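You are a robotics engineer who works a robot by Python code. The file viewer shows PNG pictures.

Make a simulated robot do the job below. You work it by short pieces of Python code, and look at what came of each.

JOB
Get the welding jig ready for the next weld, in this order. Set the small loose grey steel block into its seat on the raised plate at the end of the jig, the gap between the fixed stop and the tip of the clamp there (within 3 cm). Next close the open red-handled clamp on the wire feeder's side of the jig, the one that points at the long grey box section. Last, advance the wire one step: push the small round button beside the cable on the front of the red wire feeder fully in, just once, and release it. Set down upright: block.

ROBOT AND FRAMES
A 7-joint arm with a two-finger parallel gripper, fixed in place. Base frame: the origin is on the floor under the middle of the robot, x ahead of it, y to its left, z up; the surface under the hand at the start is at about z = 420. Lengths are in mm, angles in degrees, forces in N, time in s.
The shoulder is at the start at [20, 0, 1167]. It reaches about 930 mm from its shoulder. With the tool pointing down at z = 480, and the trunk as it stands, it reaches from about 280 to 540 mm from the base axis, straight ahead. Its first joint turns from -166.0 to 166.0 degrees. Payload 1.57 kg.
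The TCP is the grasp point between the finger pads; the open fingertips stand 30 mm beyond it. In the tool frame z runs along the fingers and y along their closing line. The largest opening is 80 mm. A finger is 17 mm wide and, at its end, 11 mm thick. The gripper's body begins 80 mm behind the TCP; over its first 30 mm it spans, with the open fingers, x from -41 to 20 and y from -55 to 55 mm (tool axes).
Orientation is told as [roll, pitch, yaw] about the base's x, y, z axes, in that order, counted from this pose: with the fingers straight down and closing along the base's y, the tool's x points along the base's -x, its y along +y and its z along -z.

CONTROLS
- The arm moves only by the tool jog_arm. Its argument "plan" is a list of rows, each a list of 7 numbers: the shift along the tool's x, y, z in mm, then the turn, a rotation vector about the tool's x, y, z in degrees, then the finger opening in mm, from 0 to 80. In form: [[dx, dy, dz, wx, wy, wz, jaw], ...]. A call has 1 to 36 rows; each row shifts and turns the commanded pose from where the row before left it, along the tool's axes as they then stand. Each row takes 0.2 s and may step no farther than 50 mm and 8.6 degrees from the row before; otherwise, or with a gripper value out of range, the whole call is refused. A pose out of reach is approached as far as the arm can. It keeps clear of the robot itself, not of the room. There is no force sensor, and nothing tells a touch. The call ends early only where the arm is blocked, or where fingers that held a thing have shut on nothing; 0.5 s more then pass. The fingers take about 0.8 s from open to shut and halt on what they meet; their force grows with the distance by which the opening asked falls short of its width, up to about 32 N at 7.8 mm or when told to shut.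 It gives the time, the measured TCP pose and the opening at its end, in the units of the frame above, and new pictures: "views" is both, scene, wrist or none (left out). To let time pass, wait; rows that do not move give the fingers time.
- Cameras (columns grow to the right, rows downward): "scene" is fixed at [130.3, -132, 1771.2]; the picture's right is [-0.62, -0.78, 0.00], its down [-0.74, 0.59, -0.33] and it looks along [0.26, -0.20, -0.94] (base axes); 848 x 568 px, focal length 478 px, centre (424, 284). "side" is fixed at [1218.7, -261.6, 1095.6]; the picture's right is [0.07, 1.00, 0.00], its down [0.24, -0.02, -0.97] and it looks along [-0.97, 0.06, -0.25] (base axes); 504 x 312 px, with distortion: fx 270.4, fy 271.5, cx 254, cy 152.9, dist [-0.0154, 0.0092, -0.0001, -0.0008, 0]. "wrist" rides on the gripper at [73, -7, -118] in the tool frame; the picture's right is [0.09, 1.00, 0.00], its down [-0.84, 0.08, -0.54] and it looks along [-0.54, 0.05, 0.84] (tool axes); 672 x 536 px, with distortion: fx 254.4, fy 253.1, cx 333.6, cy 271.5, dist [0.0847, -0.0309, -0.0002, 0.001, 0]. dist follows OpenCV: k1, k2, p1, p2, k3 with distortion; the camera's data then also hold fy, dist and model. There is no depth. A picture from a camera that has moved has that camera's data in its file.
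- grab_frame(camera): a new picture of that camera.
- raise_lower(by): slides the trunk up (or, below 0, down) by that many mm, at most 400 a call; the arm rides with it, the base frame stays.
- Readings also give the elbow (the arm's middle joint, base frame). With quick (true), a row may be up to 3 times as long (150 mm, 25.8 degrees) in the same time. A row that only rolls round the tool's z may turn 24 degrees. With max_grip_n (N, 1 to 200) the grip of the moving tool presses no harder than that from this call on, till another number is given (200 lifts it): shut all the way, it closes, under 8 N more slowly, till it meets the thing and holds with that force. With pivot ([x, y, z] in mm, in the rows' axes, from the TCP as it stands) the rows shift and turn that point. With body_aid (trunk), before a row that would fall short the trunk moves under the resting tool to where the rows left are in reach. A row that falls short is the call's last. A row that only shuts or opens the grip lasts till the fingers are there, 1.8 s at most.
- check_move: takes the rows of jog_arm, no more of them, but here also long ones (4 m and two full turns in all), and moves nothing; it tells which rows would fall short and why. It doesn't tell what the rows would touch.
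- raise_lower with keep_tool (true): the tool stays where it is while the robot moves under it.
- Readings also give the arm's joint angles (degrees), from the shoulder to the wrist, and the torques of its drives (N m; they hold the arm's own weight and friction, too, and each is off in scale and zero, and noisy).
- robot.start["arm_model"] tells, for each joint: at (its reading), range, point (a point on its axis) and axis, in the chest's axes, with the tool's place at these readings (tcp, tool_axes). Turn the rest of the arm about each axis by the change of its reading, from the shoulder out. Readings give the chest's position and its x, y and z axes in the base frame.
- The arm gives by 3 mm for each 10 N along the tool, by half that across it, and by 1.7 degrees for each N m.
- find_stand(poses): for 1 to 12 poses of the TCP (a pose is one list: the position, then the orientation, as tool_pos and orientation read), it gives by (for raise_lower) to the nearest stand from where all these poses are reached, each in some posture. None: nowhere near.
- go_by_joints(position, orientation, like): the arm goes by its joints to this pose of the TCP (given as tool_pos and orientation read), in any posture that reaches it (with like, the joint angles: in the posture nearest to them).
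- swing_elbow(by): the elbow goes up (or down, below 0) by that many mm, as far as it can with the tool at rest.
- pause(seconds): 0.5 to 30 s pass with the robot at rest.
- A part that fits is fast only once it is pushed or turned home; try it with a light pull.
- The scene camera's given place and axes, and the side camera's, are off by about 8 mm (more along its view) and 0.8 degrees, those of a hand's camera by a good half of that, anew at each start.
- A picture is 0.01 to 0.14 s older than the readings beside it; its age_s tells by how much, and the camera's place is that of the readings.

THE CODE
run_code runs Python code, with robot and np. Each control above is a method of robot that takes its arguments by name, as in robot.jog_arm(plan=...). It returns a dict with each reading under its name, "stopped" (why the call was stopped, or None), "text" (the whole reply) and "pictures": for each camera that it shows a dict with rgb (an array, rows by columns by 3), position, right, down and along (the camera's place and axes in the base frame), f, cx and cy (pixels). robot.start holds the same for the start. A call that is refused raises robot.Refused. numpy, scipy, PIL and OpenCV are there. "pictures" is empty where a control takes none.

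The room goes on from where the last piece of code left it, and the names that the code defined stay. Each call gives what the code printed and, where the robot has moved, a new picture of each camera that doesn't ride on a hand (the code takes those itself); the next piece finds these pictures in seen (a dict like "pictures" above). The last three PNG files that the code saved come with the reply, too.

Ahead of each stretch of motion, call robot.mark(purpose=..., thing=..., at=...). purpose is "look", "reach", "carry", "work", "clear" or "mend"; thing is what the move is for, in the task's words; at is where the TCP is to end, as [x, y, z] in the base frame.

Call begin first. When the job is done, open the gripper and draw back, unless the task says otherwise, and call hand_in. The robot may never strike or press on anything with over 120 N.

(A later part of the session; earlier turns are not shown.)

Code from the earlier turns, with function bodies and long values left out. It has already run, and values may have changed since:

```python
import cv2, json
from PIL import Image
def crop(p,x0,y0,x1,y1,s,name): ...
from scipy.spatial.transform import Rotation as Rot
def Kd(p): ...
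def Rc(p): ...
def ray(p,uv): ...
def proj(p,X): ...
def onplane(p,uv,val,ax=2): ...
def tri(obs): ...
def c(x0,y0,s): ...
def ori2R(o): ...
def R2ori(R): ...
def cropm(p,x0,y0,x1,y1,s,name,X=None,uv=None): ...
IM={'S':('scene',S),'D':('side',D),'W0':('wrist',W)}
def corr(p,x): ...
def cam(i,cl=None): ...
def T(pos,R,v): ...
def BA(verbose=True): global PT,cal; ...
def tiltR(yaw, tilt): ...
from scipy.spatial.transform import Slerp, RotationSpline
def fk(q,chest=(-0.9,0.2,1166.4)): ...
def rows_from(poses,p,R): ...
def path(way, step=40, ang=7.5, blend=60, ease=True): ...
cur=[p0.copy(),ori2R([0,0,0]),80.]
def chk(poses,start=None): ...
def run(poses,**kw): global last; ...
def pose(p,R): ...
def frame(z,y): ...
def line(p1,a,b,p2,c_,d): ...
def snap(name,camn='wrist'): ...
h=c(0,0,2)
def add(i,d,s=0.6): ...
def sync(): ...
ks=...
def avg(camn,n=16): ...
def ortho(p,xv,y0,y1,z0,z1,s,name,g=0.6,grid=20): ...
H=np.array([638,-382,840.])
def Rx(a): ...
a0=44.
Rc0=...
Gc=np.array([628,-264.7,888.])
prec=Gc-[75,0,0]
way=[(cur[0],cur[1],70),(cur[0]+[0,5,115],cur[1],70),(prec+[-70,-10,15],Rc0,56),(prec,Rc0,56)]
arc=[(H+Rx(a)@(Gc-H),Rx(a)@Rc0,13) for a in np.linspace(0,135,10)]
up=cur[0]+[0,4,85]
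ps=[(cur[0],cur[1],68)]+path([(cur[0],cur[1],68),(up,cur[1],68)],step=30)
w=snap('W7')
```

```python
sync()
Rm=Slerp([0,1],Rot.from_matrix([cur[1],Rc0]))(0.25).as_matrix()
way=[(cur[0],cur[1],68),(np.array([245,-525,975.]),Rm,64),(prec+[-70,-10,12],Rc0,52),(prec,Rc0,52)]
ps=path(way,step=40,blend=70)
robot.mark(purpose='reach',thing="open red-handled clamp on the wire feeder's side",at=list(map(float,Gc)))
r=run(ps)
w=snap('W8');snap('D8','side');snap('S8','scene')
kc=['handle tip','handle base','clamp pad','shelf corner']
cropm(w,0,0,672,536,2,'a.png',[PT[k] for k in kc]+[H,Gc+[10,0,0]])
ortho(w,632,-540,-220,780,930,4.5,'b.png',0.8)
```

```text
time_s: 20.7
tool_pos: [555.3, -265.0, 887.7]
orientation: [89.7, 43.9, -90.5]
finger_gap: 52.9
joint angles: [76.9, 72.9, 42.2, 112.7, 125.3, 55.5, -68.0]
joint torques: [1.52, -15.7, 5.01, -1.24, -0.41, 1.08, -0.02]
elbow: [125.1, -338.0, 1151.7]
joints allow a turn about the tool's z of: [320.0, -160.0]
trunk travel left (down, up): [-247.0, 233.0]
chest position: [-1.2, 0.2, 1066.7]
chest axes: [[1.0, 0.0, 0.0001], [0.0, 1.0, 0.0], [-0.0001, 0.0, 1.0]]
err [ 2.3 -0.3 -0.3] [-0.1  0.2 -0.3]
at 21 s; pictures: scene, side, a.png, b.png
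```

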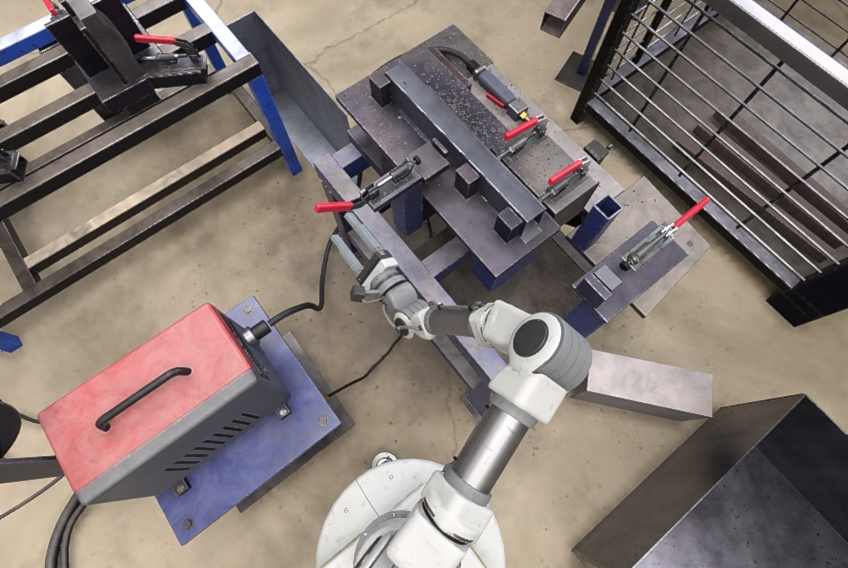

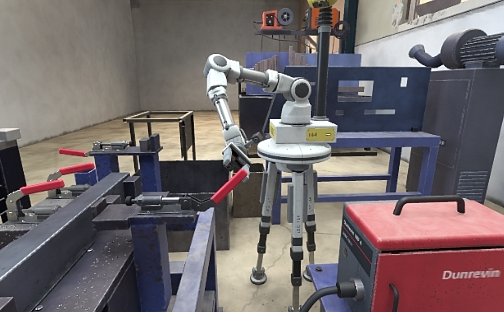

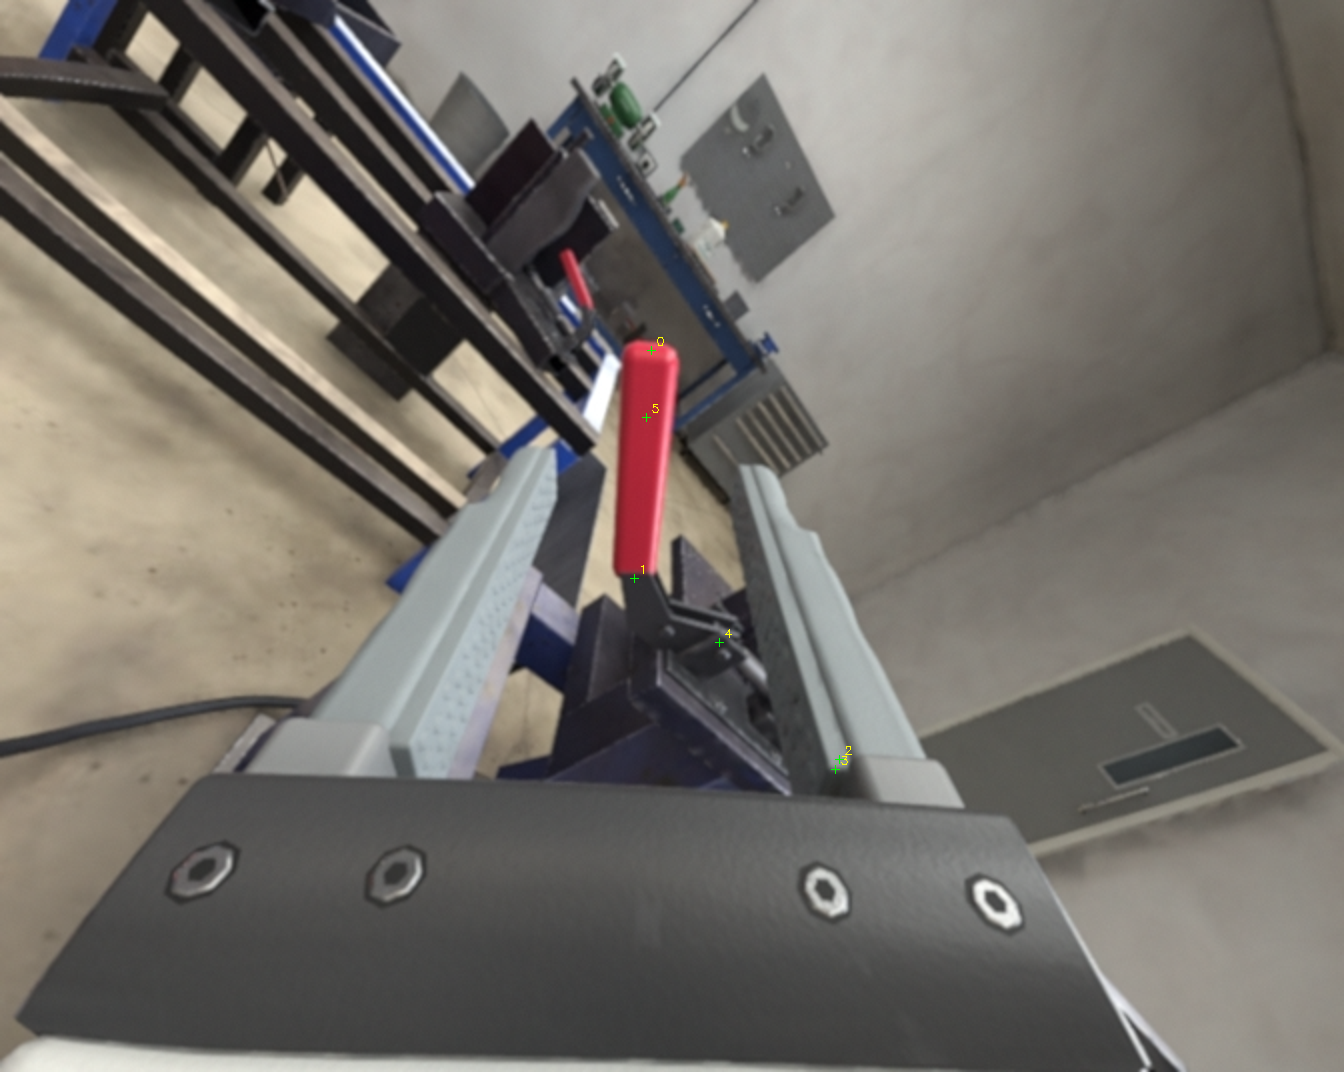

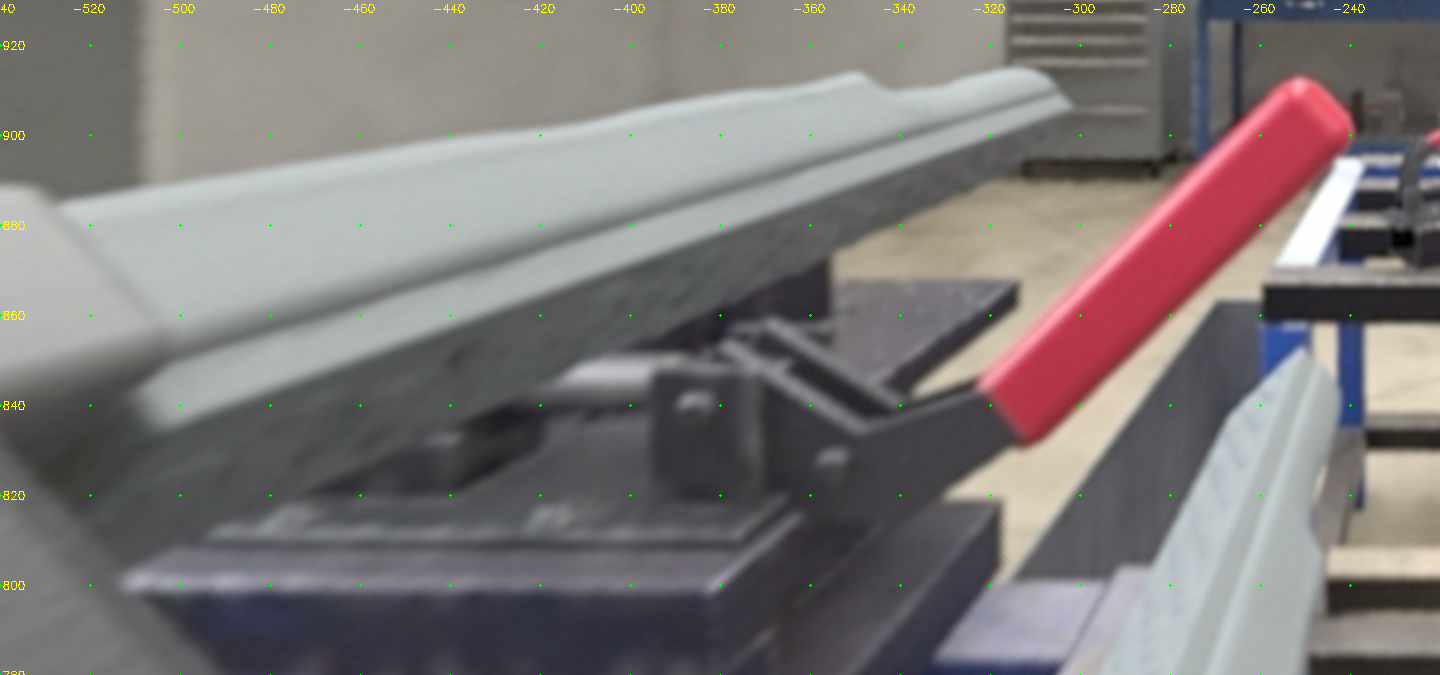

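```python
sync()
H=np.array([638,-381.2,841.7])
Gc=np.array([626,-264.5,888.])
ps=path([(cur[0],cur[1],52),(Gc,Rc0,42)],step=30)+[(Gc,Rc0,11)]
r=run(ps)
w=snap('W9');snap('D9','side')
cropm(w,0,0,672,536,2,'a.png',[PT[k] for k in kc]+[H,Gc+[10,0,0]])
ortho(cam('D9'),638,-540,-220,780,950,4.5,'b.png',0.8)
```

```text
time_s: 22.3
tool_pos: [622.5, -264.6, 887.5]
orientation: [90.1, 44.3, -89.7]
finger_gap: 21.0
joint angles: [69.7, 76.1, 44.6, 101.3, 127.4, 50.4, -65.3]
joint torques: [2.4, -16.64, 5.89, -4.13, -0.31, 1.48, -0.2]
elbow: [169.0, -326.7, 1129.9]
joints allow a turn about the tool's z of: [310.0, -160.0]
trunk travel left (down, up): [-247.0, 233.0]
chest position: [-1.2, 0.3, 1066.7]
chest axes: [[1.0, 0.0, -0.0001], [0.0, 1.0, -0.0001], [0.0001, 0.0001, 1.0]]
err [-3.5 -0.1 -0.5] [ 0.3 -0.1  0.2]
at 22 s; pictures: scene, side, a.png, b.png
```

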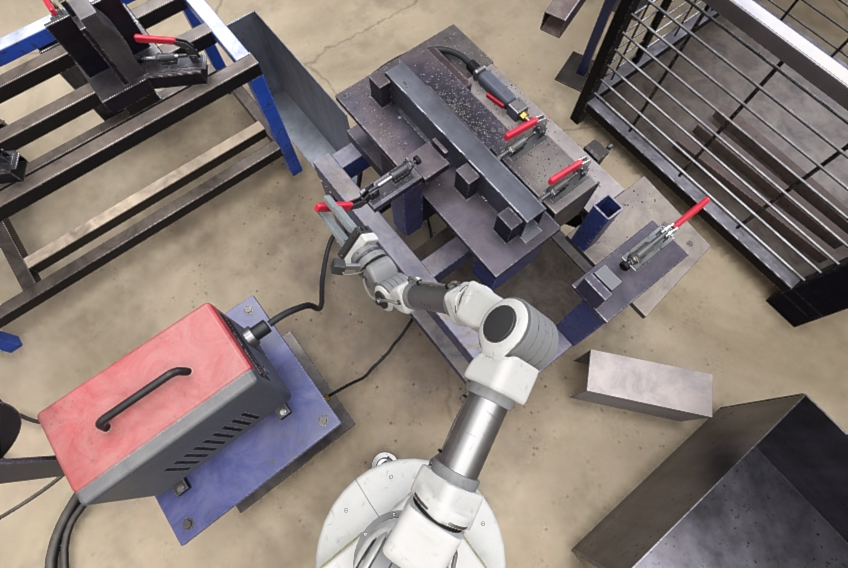

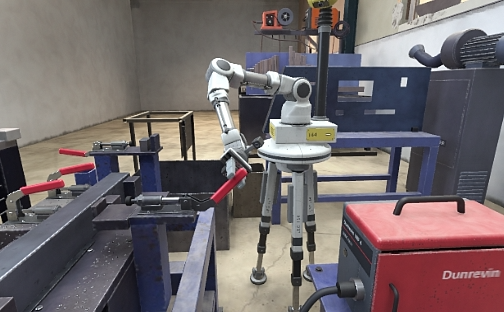

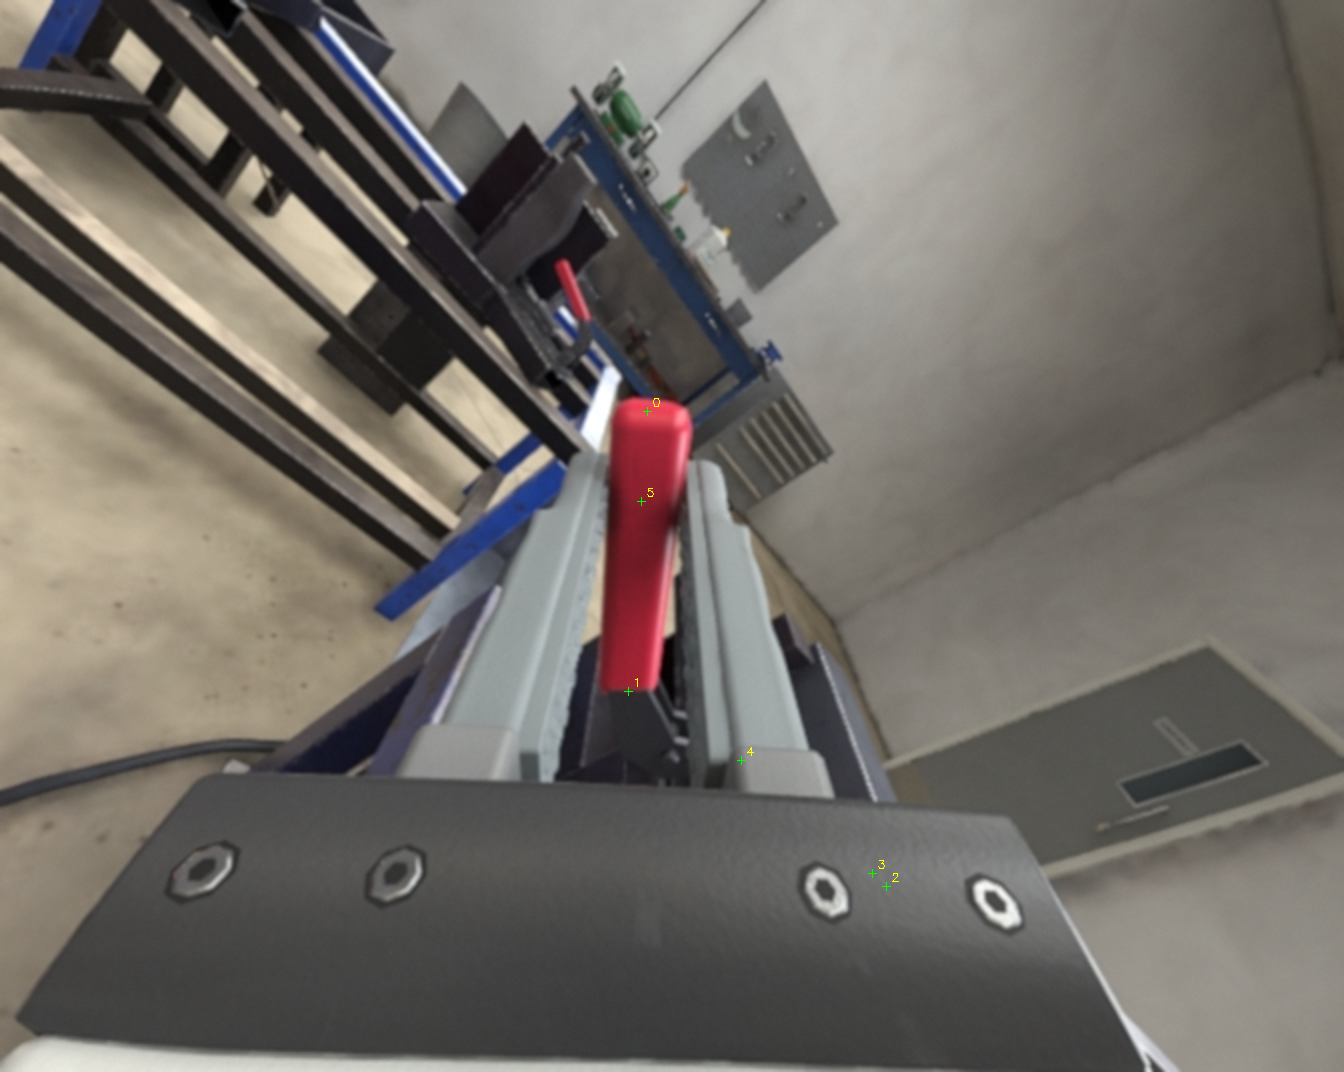

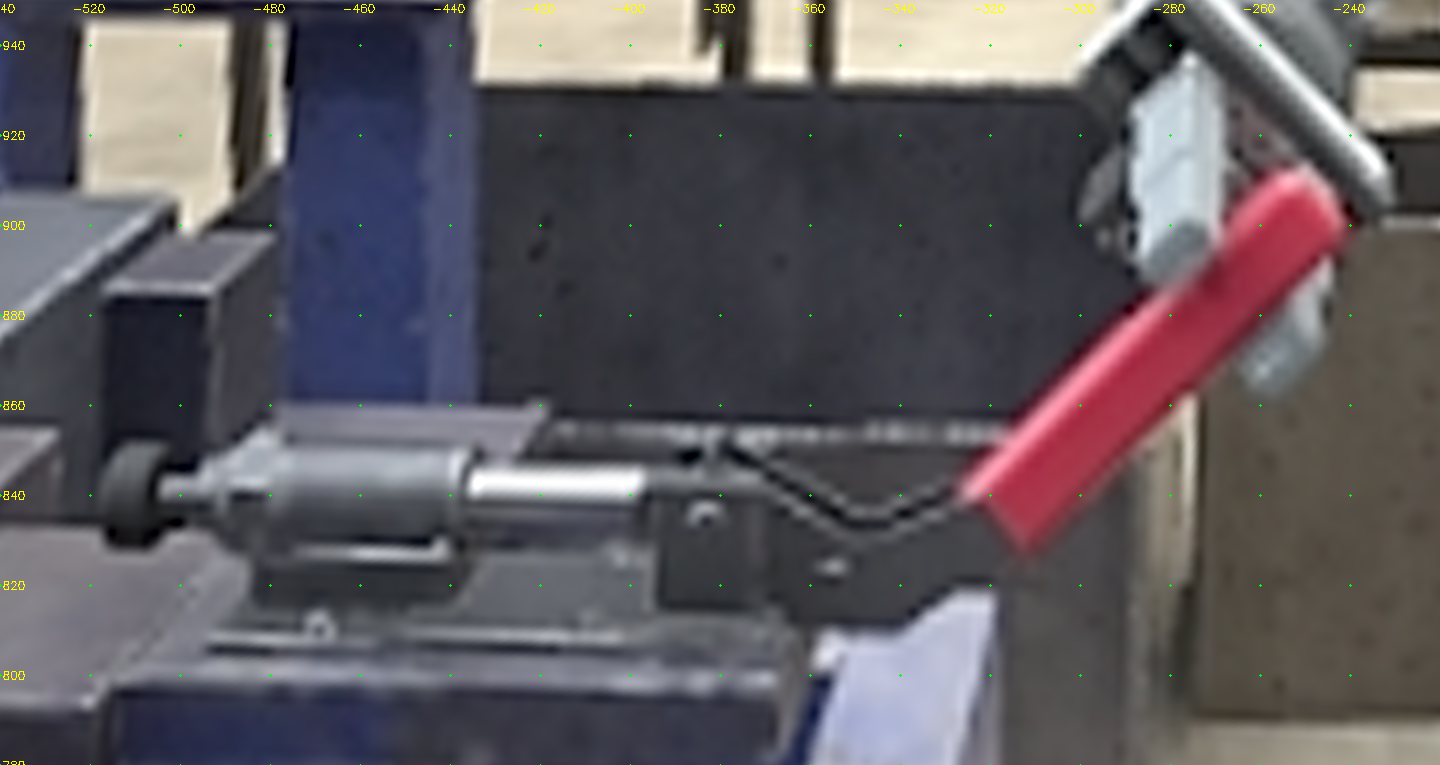

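```python
sync()
G0,RG0=cur[0].copy(),cur[1].copy()
def arcp(a,j=11): return (H+Rx(a)@(G0-H),Rx(a)@RG0,j)
def angnow(r):
    p=np.array(r['tool_pos'])-H;g=G0-H
    return np.degrees(np.arctan2(p[2],p[1])-np.arctan2(g[2],g[1])),np.hypot(p[1],p[2]),np.hypot(g[1],g[2])
robot.mark(purpose='work',thing="close the red-handled clamp on the wire feeder's side",at=list(map(float,arcp(125)[0])))
angs=[3,9]+list(np.arange(16.5,107,7.5))+[112,115]
r=run([arcp(a) for a in angs]);print(angnow(r))
w=snap('W10');snap('D10','side')
cropm(w,0,0,672,536,2,'a.png',[H])
ortho(cam('D10'),638,-600,-300,780,1000,4.5,'b.png',0.8)
```

```text
time_s: 26.2
tool_pos: [623.9, -467.9, 926.7]
orientation: [-89.7, 21.5, 90.6]
finger_gap: 21.0
joint angles: [78.5, 84.2, 55.3, 68.1, 76.4, 33.7, 97.8]
joint torques: [4.39, -26.8, 11.93, -9.7, 2.25, 2.64, 0.34]
elbow: [120.7, -346.5, 1085.2]
joints allow a turn about the tool's z of: [70.0, -350.0]
trunk travel left (down, up): [-247.0, 233.0]
chest position: [0.4, 0.8, 1065.8]
chest axes: [[1.0, 0.0, -0.0006], [0.0, 1.0, 0.0], [0.0006, 0.0, 1.0]]
err [ 1.4  4.1 -1.3] [-0.8  0.5  0.7]
(np.float64(114.12257077581947), np.float64(121.41618508254984), np.float64(125.27250296852853))
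at 26 s; pictures: scene, side, a.png, b.png
```

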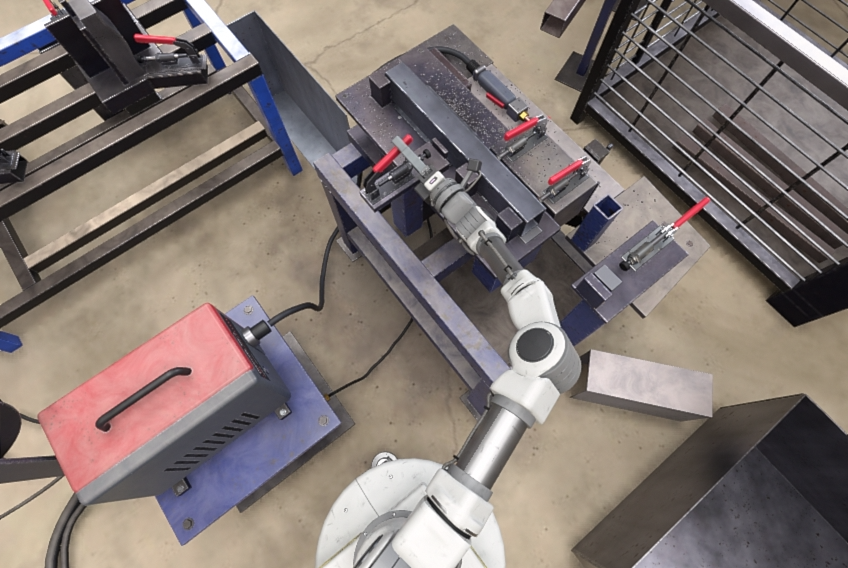

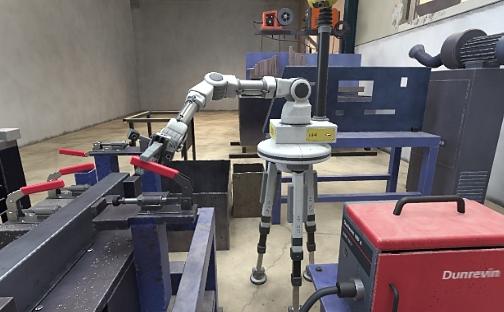

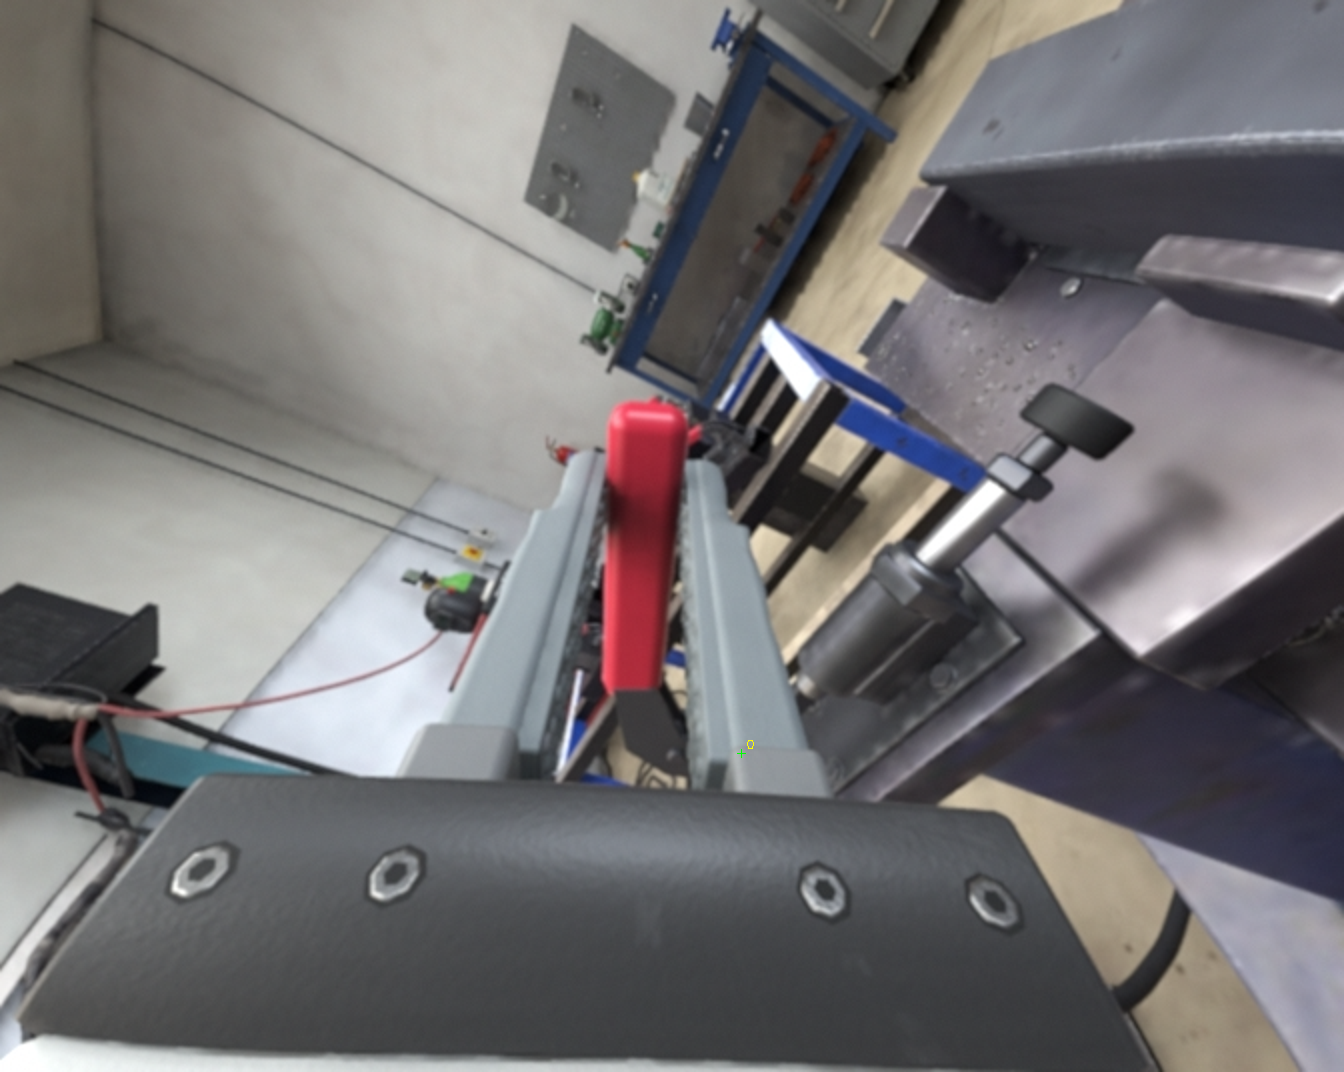

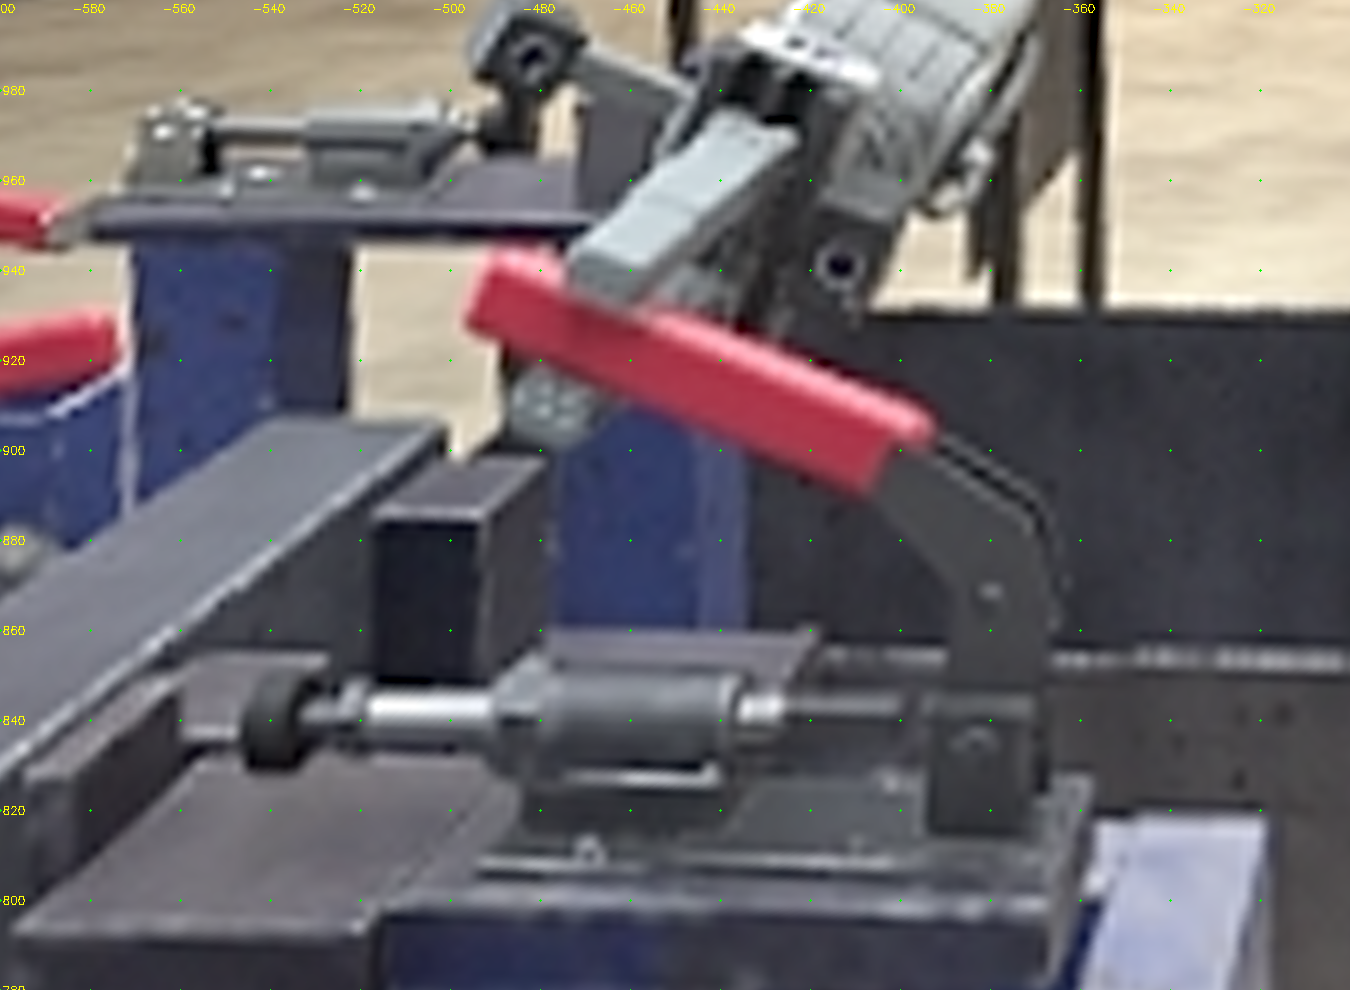

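```python
def arc2(a,rad,j=11):
    p,R,_=arcp(a);d=p-H;d[1:]*=rad/np.hypot(d[1],d[2]);return (H+d,R,j)
r=run([arc2(118,123),arc2(121.5,122),arc2(124.5,121.8),arc2(126.5,121.8)]);print(angnow(r))
w=snap('W11');snap('D11','side')
cropm(w,0,0,672,536,2,'a.png',[H])
ortho(cam('D11'),638,-600,-300,780,1000,4.5,'b.png',0.8)
```

```text
time_s: 27.3
tool_pos: [623.1, -482.3, 908.1]
orientation: [-90.0, 10.1, 90.2]
finger_gap: 21.0
joint angles: [76.3, 86.1, 52.2, 62.5, 75.4, 37.0, 111.9]
joint torques: [2.88, -24.1, 9.62, -7.16, 1.87, 1.75, 0.23]
elbow: [134.3, -341.4, 1069.1]
joints allow a turn about the tool's z of: [60.0, -350.0]
trunk travel left (down, up): [-247.0, 233.0]
chest position: [0.1, 0.9, 1065.8]
chest axes: [[1.0, 0.0, -0.0002], [0.0, 1.0, -0.0001], [0.0002, 0.0001, 1.0]]
err [0.6 2.1 1.8] [-0.9  0.1  0.4]
(np.float64(125.25937723718455), np.float64(120.95523965500627), np.float64(125.27250296852853))
at 27 s; pictures: scene, side, a.png, b.png
```

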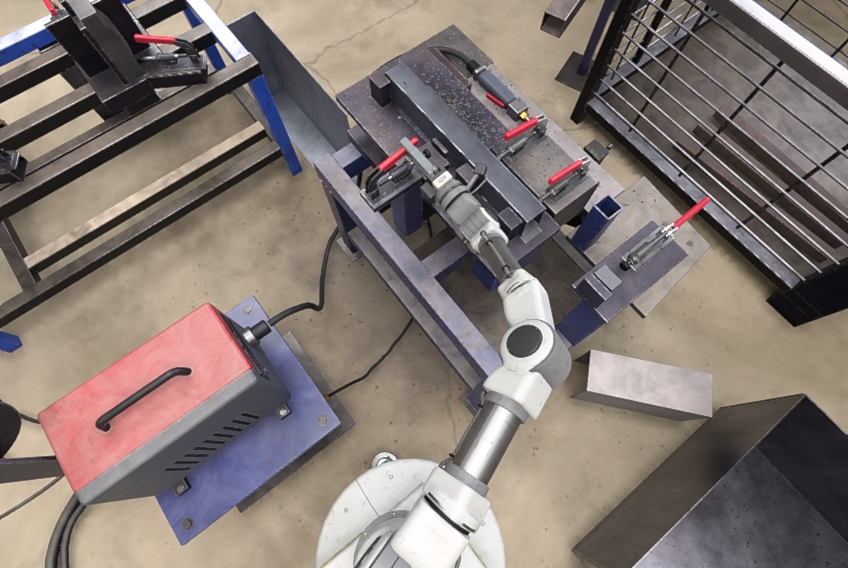

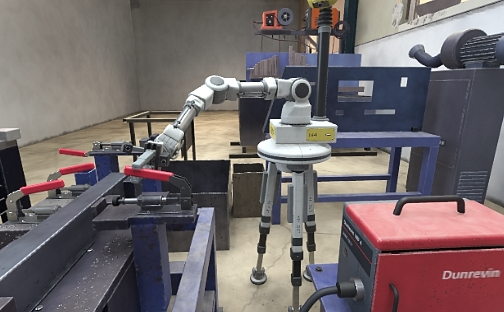

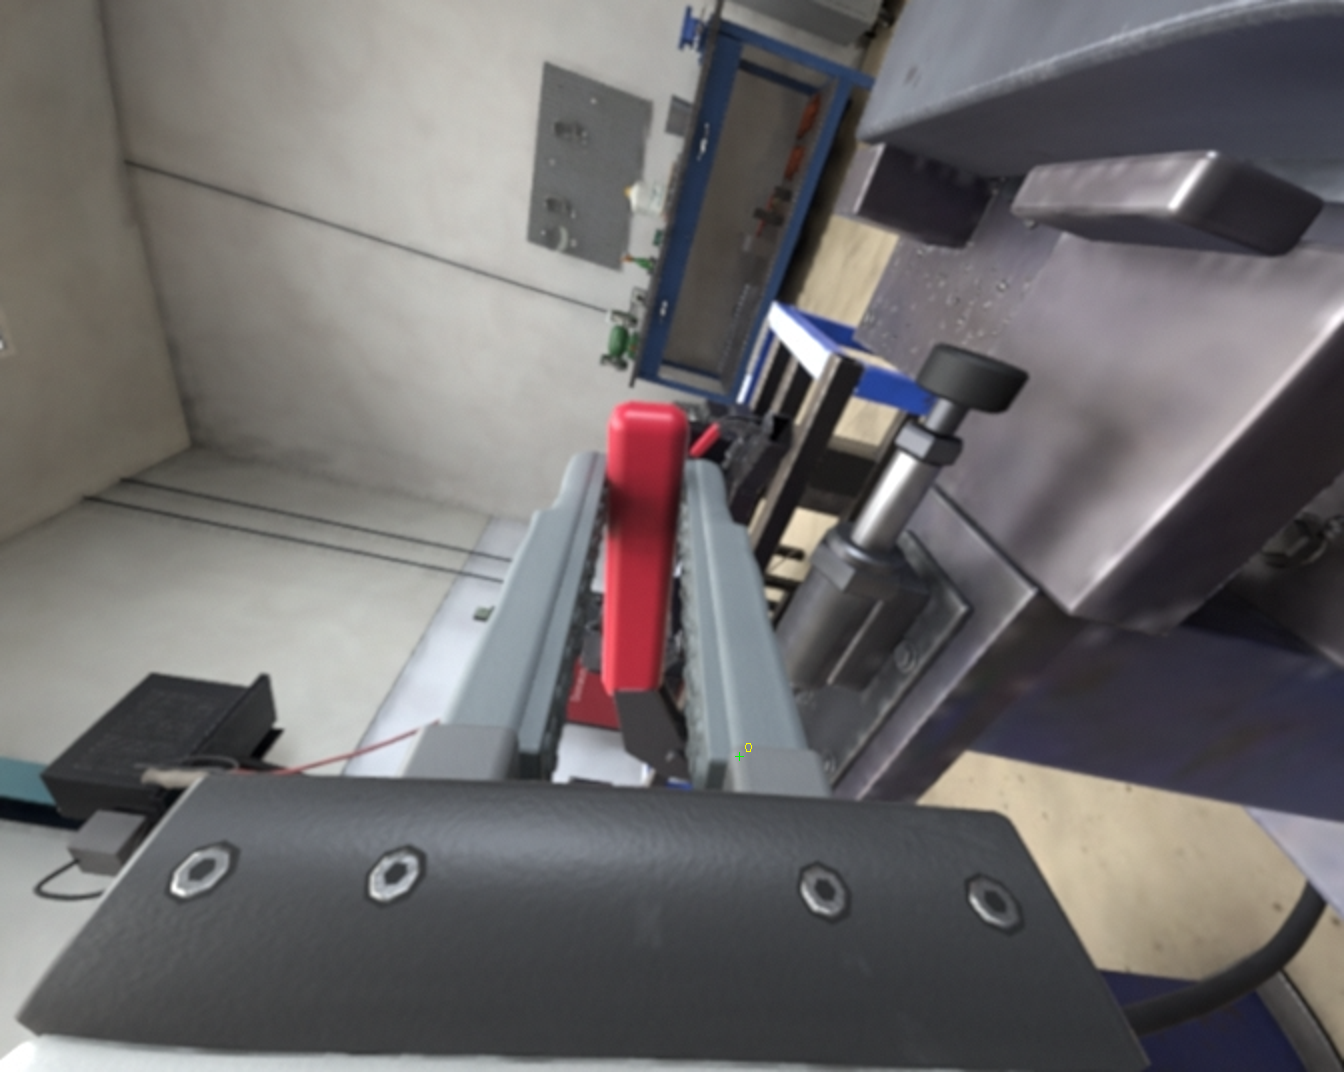

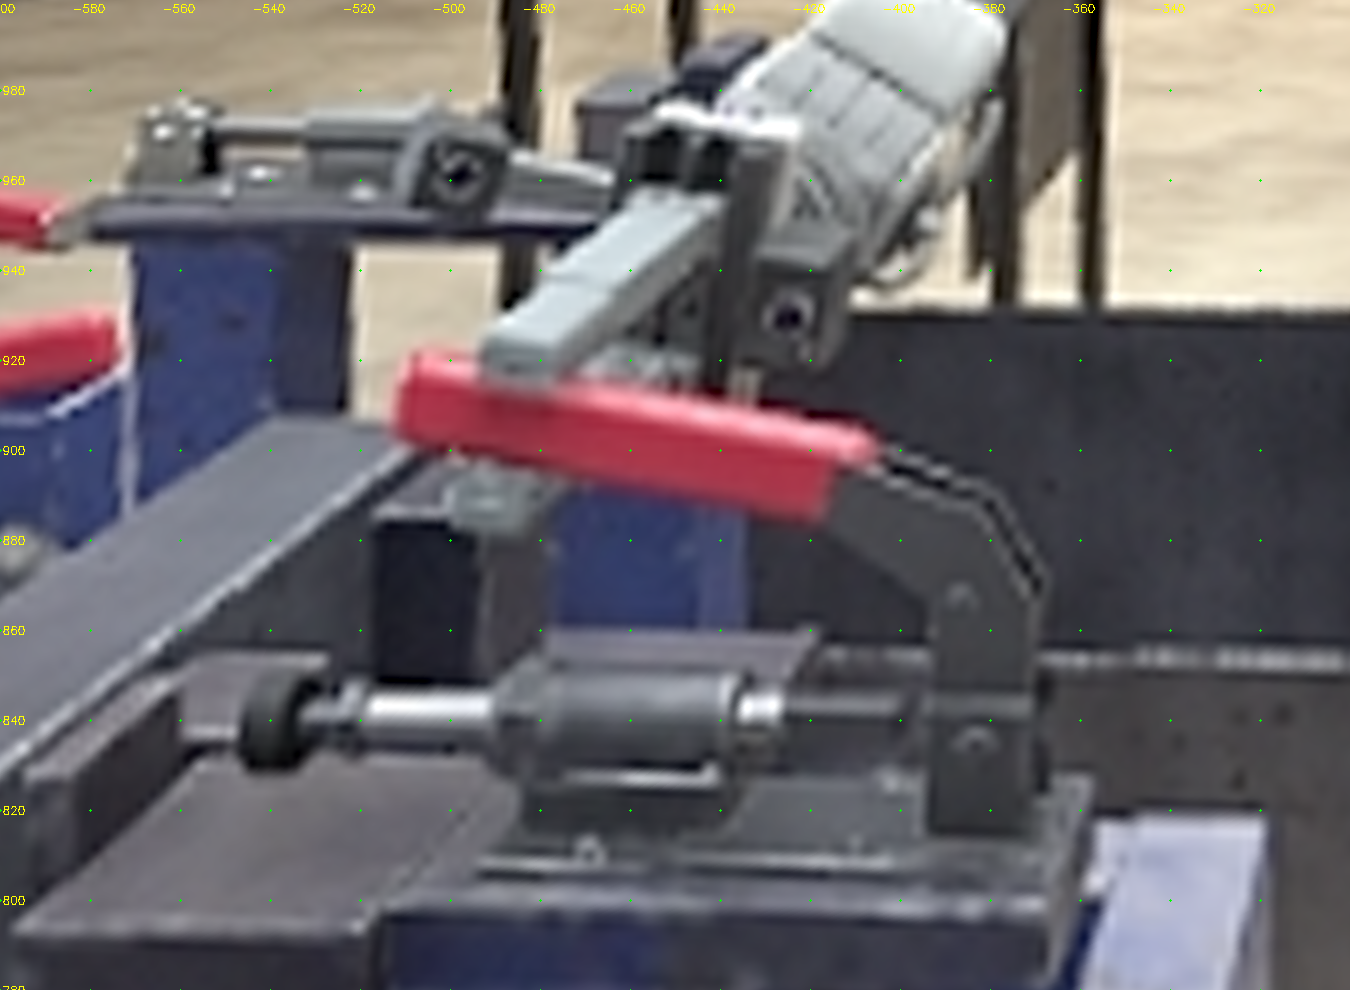

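```python
r=run([arc2(128,121.2),arc2(129.3,121)]);print(angnow(r))
w=snap('W12');snap('D12','side')
ortho(cam('D12'),638,-600,-300,780,1000,4.5,'b.png',0.8)
```

```text
time_s: 28.3
tool_pos: [623.1, -482.7, 908.0]
orientation: [-90.2, 8.2, 90.0]
finger_gap: 21.0
joint angles: [76.1, 86.2, 52.0, 62.1, 75.6, 37.3, 113.9]
joint torques: [4.44, -19.71, 4.71, -7.23, 1.99, -0.7, 0.58]
elbow: [133.5, -342.5, 1068.3]
joints allow a turn about the tool's z of: [50.0, -350.0]
trunk travel left (down, up): [-247.0, 233.0]
chest position: [-1.9, 2.2, 1065.5]
chest axes: [[1.0, 0.0, 0.0006], [0.0, 1.0, -0.001], [-0.0006, 0.001, 1.0]]
err [0.6 4.1 7.2] [-1.8 -0.1  0.2]
(np.float64(125.40265575283864), np.float64(121.2350609353581), np.float64(125.27250296852853))
at 28 s; pictures: scene, side, b.png
```

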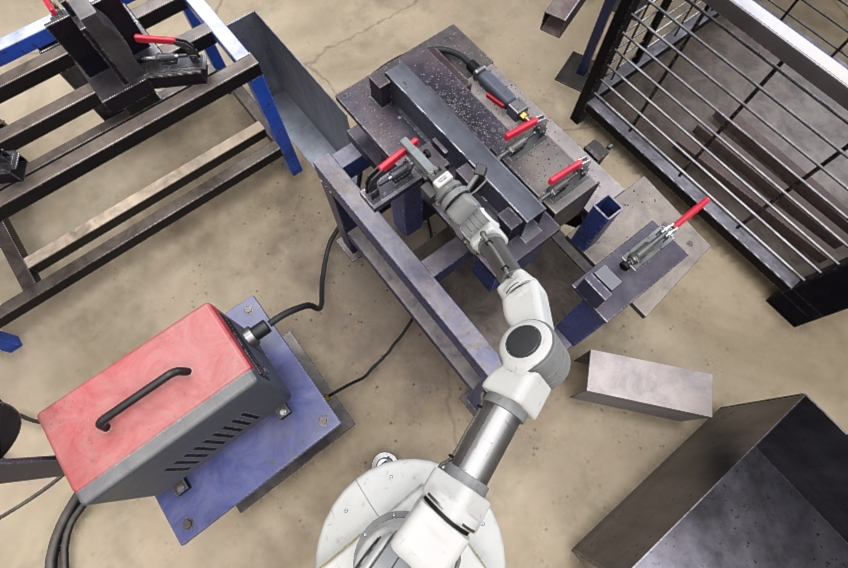

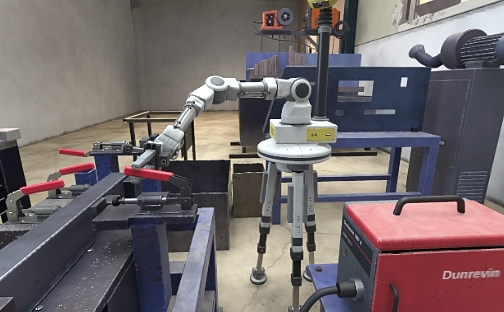

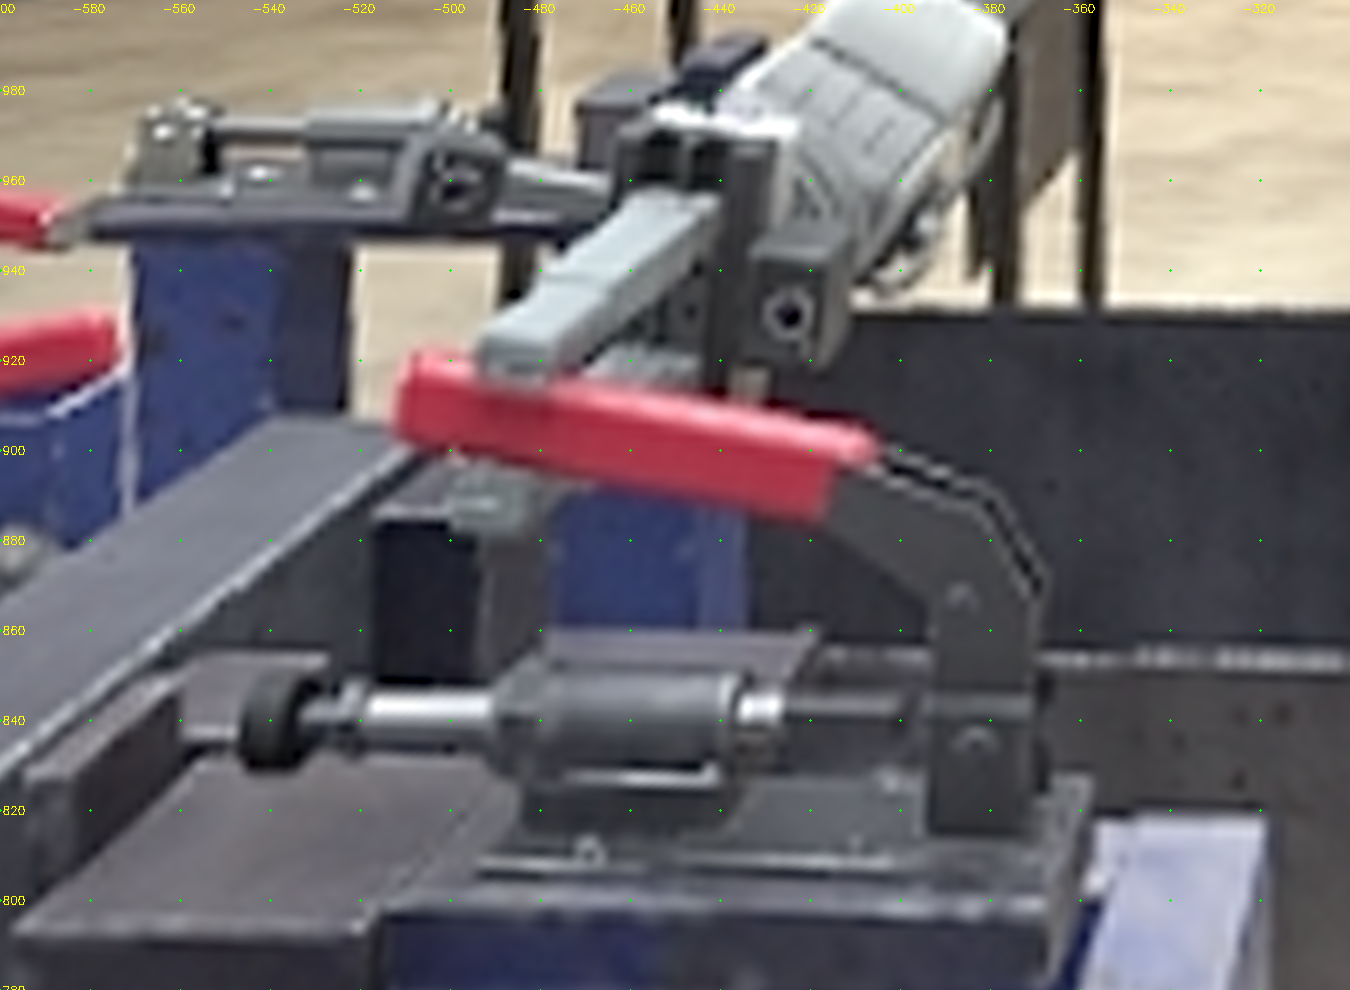

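```python
rel=arc2(127,121.2,50)
back=rel[0]+[-72,0,3]
robot.mark(purpose='clear',thing="red-handled clamp on the wire feeder's side",at=list(map(float,back)))
ps=[(rel[0],rel[1],30),(rel[0],rel[1],50)]+path([rel,(back,rel[1],50)],step=30)
r=run(ps);sync()
w=snap('W13');snap('D13','side')
cropm(w,0,0,672,536,2,'a.png',[H])
ortho(cam('D13'),638,-600,-300,780,1000,4.5,'b.png',0.8)
zb=np.array([0.32,0.76,-0.565]);zb/=np.linalg.norm(zb)
Rb=frame(zb,np.cross(zb,[0,0,1]));print(np.array2string(Rb,precision=2))
Ct=np.array([8,-30,30.])
Bn=PT['button'].copy()
touch=Bn-Rb@Ct;print(touch)
preb=touch+[-3,-35,8]
Rm=Slerp([0,1],Rot.from_matrix([cur[1],Rb]))(0.4).as_matrix()
ps=path([(cur[0],cur[1],50),(np.array([515,-290,850.]),Rm,50),(preb+[-5,-45,25],Rb,50),(preb,Rb,50)],step=40,blend=100)
print(len(ps));chk(ps+[(touch+[0,15,0],Rb,50)])
print(np.array([np.r_[p[0],p[0]-225*p[1][:,2],p[0]+p[1]@[73,-7,-118]] for p in ps]))
```

```text
time_s: 30.6
tool_pos: [552.2, -483.8, 907.6]
orientation: [-89.9, 8.9, 89.4]
finger_gap: 49.9
joint angles: [87.1, 83.0, 52.4, 76.3, 77.7, 38.2, 106.2]
joint torques: [1.61, -18.82, 5.88, -2.75, 0.05, 1.26, -0.05]
elbow: [65.4, -358.8, 1088.1]
joints allow a turn about the tool's z of: [60.0, -350.0]
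trunk travel left (down, up): [-247.0, 233.0]
chest position: [-0.3, 0.2, 1066.4]
chest axes: [[1.0, 0.0, 0.0], [0.0, 1.0, 0.0], [0.0, 0.0, 1.0]]
err [ 1.7  0.7 -0.5] [-0.2  0.2 -0.4]
[[ 0.22  0.92  0.32]
 [ 0.52 -0.39  0.76]
 [ 0.82  0.   -0.57]]
[535.4  19.  610.5]
19
every row is in reach
[[ 549.4 -469.3  903.3  324.5 -476.1  901.3  433.4 -542.9  923.7]
 [ 543.8 -440.2  894.6  320.4 -465.8  889.1  433.7 -521.   919.8]
 [ 538.2 -411.1  886.   317.8 -455.6  878.8  434.4 -498.2  916.6]
 [ 532.7 -382.   877.3  316.8 -445.2  870.3  435.4 -474.2  914.1]
 [ 527.2 -353.   868.5  317.4 -434.3  863.5  436.8 -449.2  912. ]
 [ 522.8 -325.1  857.7  320.5 -423.5  856.5  439.4 -424.   908.4]
 [ 519.8 -298.3  844.6  326.2 -412.9  848.9  443.4 -398.7  902.8]
 [ 518.1 -272.7  829.2  334.3 -402.1  840.7  448.5 -373.3  895.1]
 [ 517.6 -248.3  811.4  344.8 -390.8  831.7  454.8 -347.8  885.2]
 [ 518.5 -225.   791.4  357.3 -379.   821.8  462.  -322.2  873.1]
 [ 519.7 -202.1  770.8  370.7 -365.4  812.5  469.2 -295.7  860.2]
 [ 521.  -179.2  750.1  384.6 -349.8  804.3  475.8 -268.   847. ]
 [ 522.2 -156.3  729.4  398.8 -331.9  796.9  481.9 -239.2  833.4]
 [ 523.5 -133.4  708.8  412.9 -311.6  790.2  487.3 -209.4  819.3]
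 [ 524.7 -110.5  688.1  426.8 -289.   783.9  491.9 -178.7  804.6]
 [ 525.9  -87.6  667.5  440.4 -264.   777.8  495.7 -147.2  789.2]
 [ 527.4  -63.6  647.   452.5 -236.1  770.5  498.9 -115.   772.9]
 [ 530.5  -32.8  627.8  458.5 -203.8  755.   502.3  -81.7  754.7]
 [ 532.4  -16.   618.5  460.3 -187.   745.7  504.1  -64.9  745.4]]
at 31 s; pictures: scene, side, a.png, b.png
```

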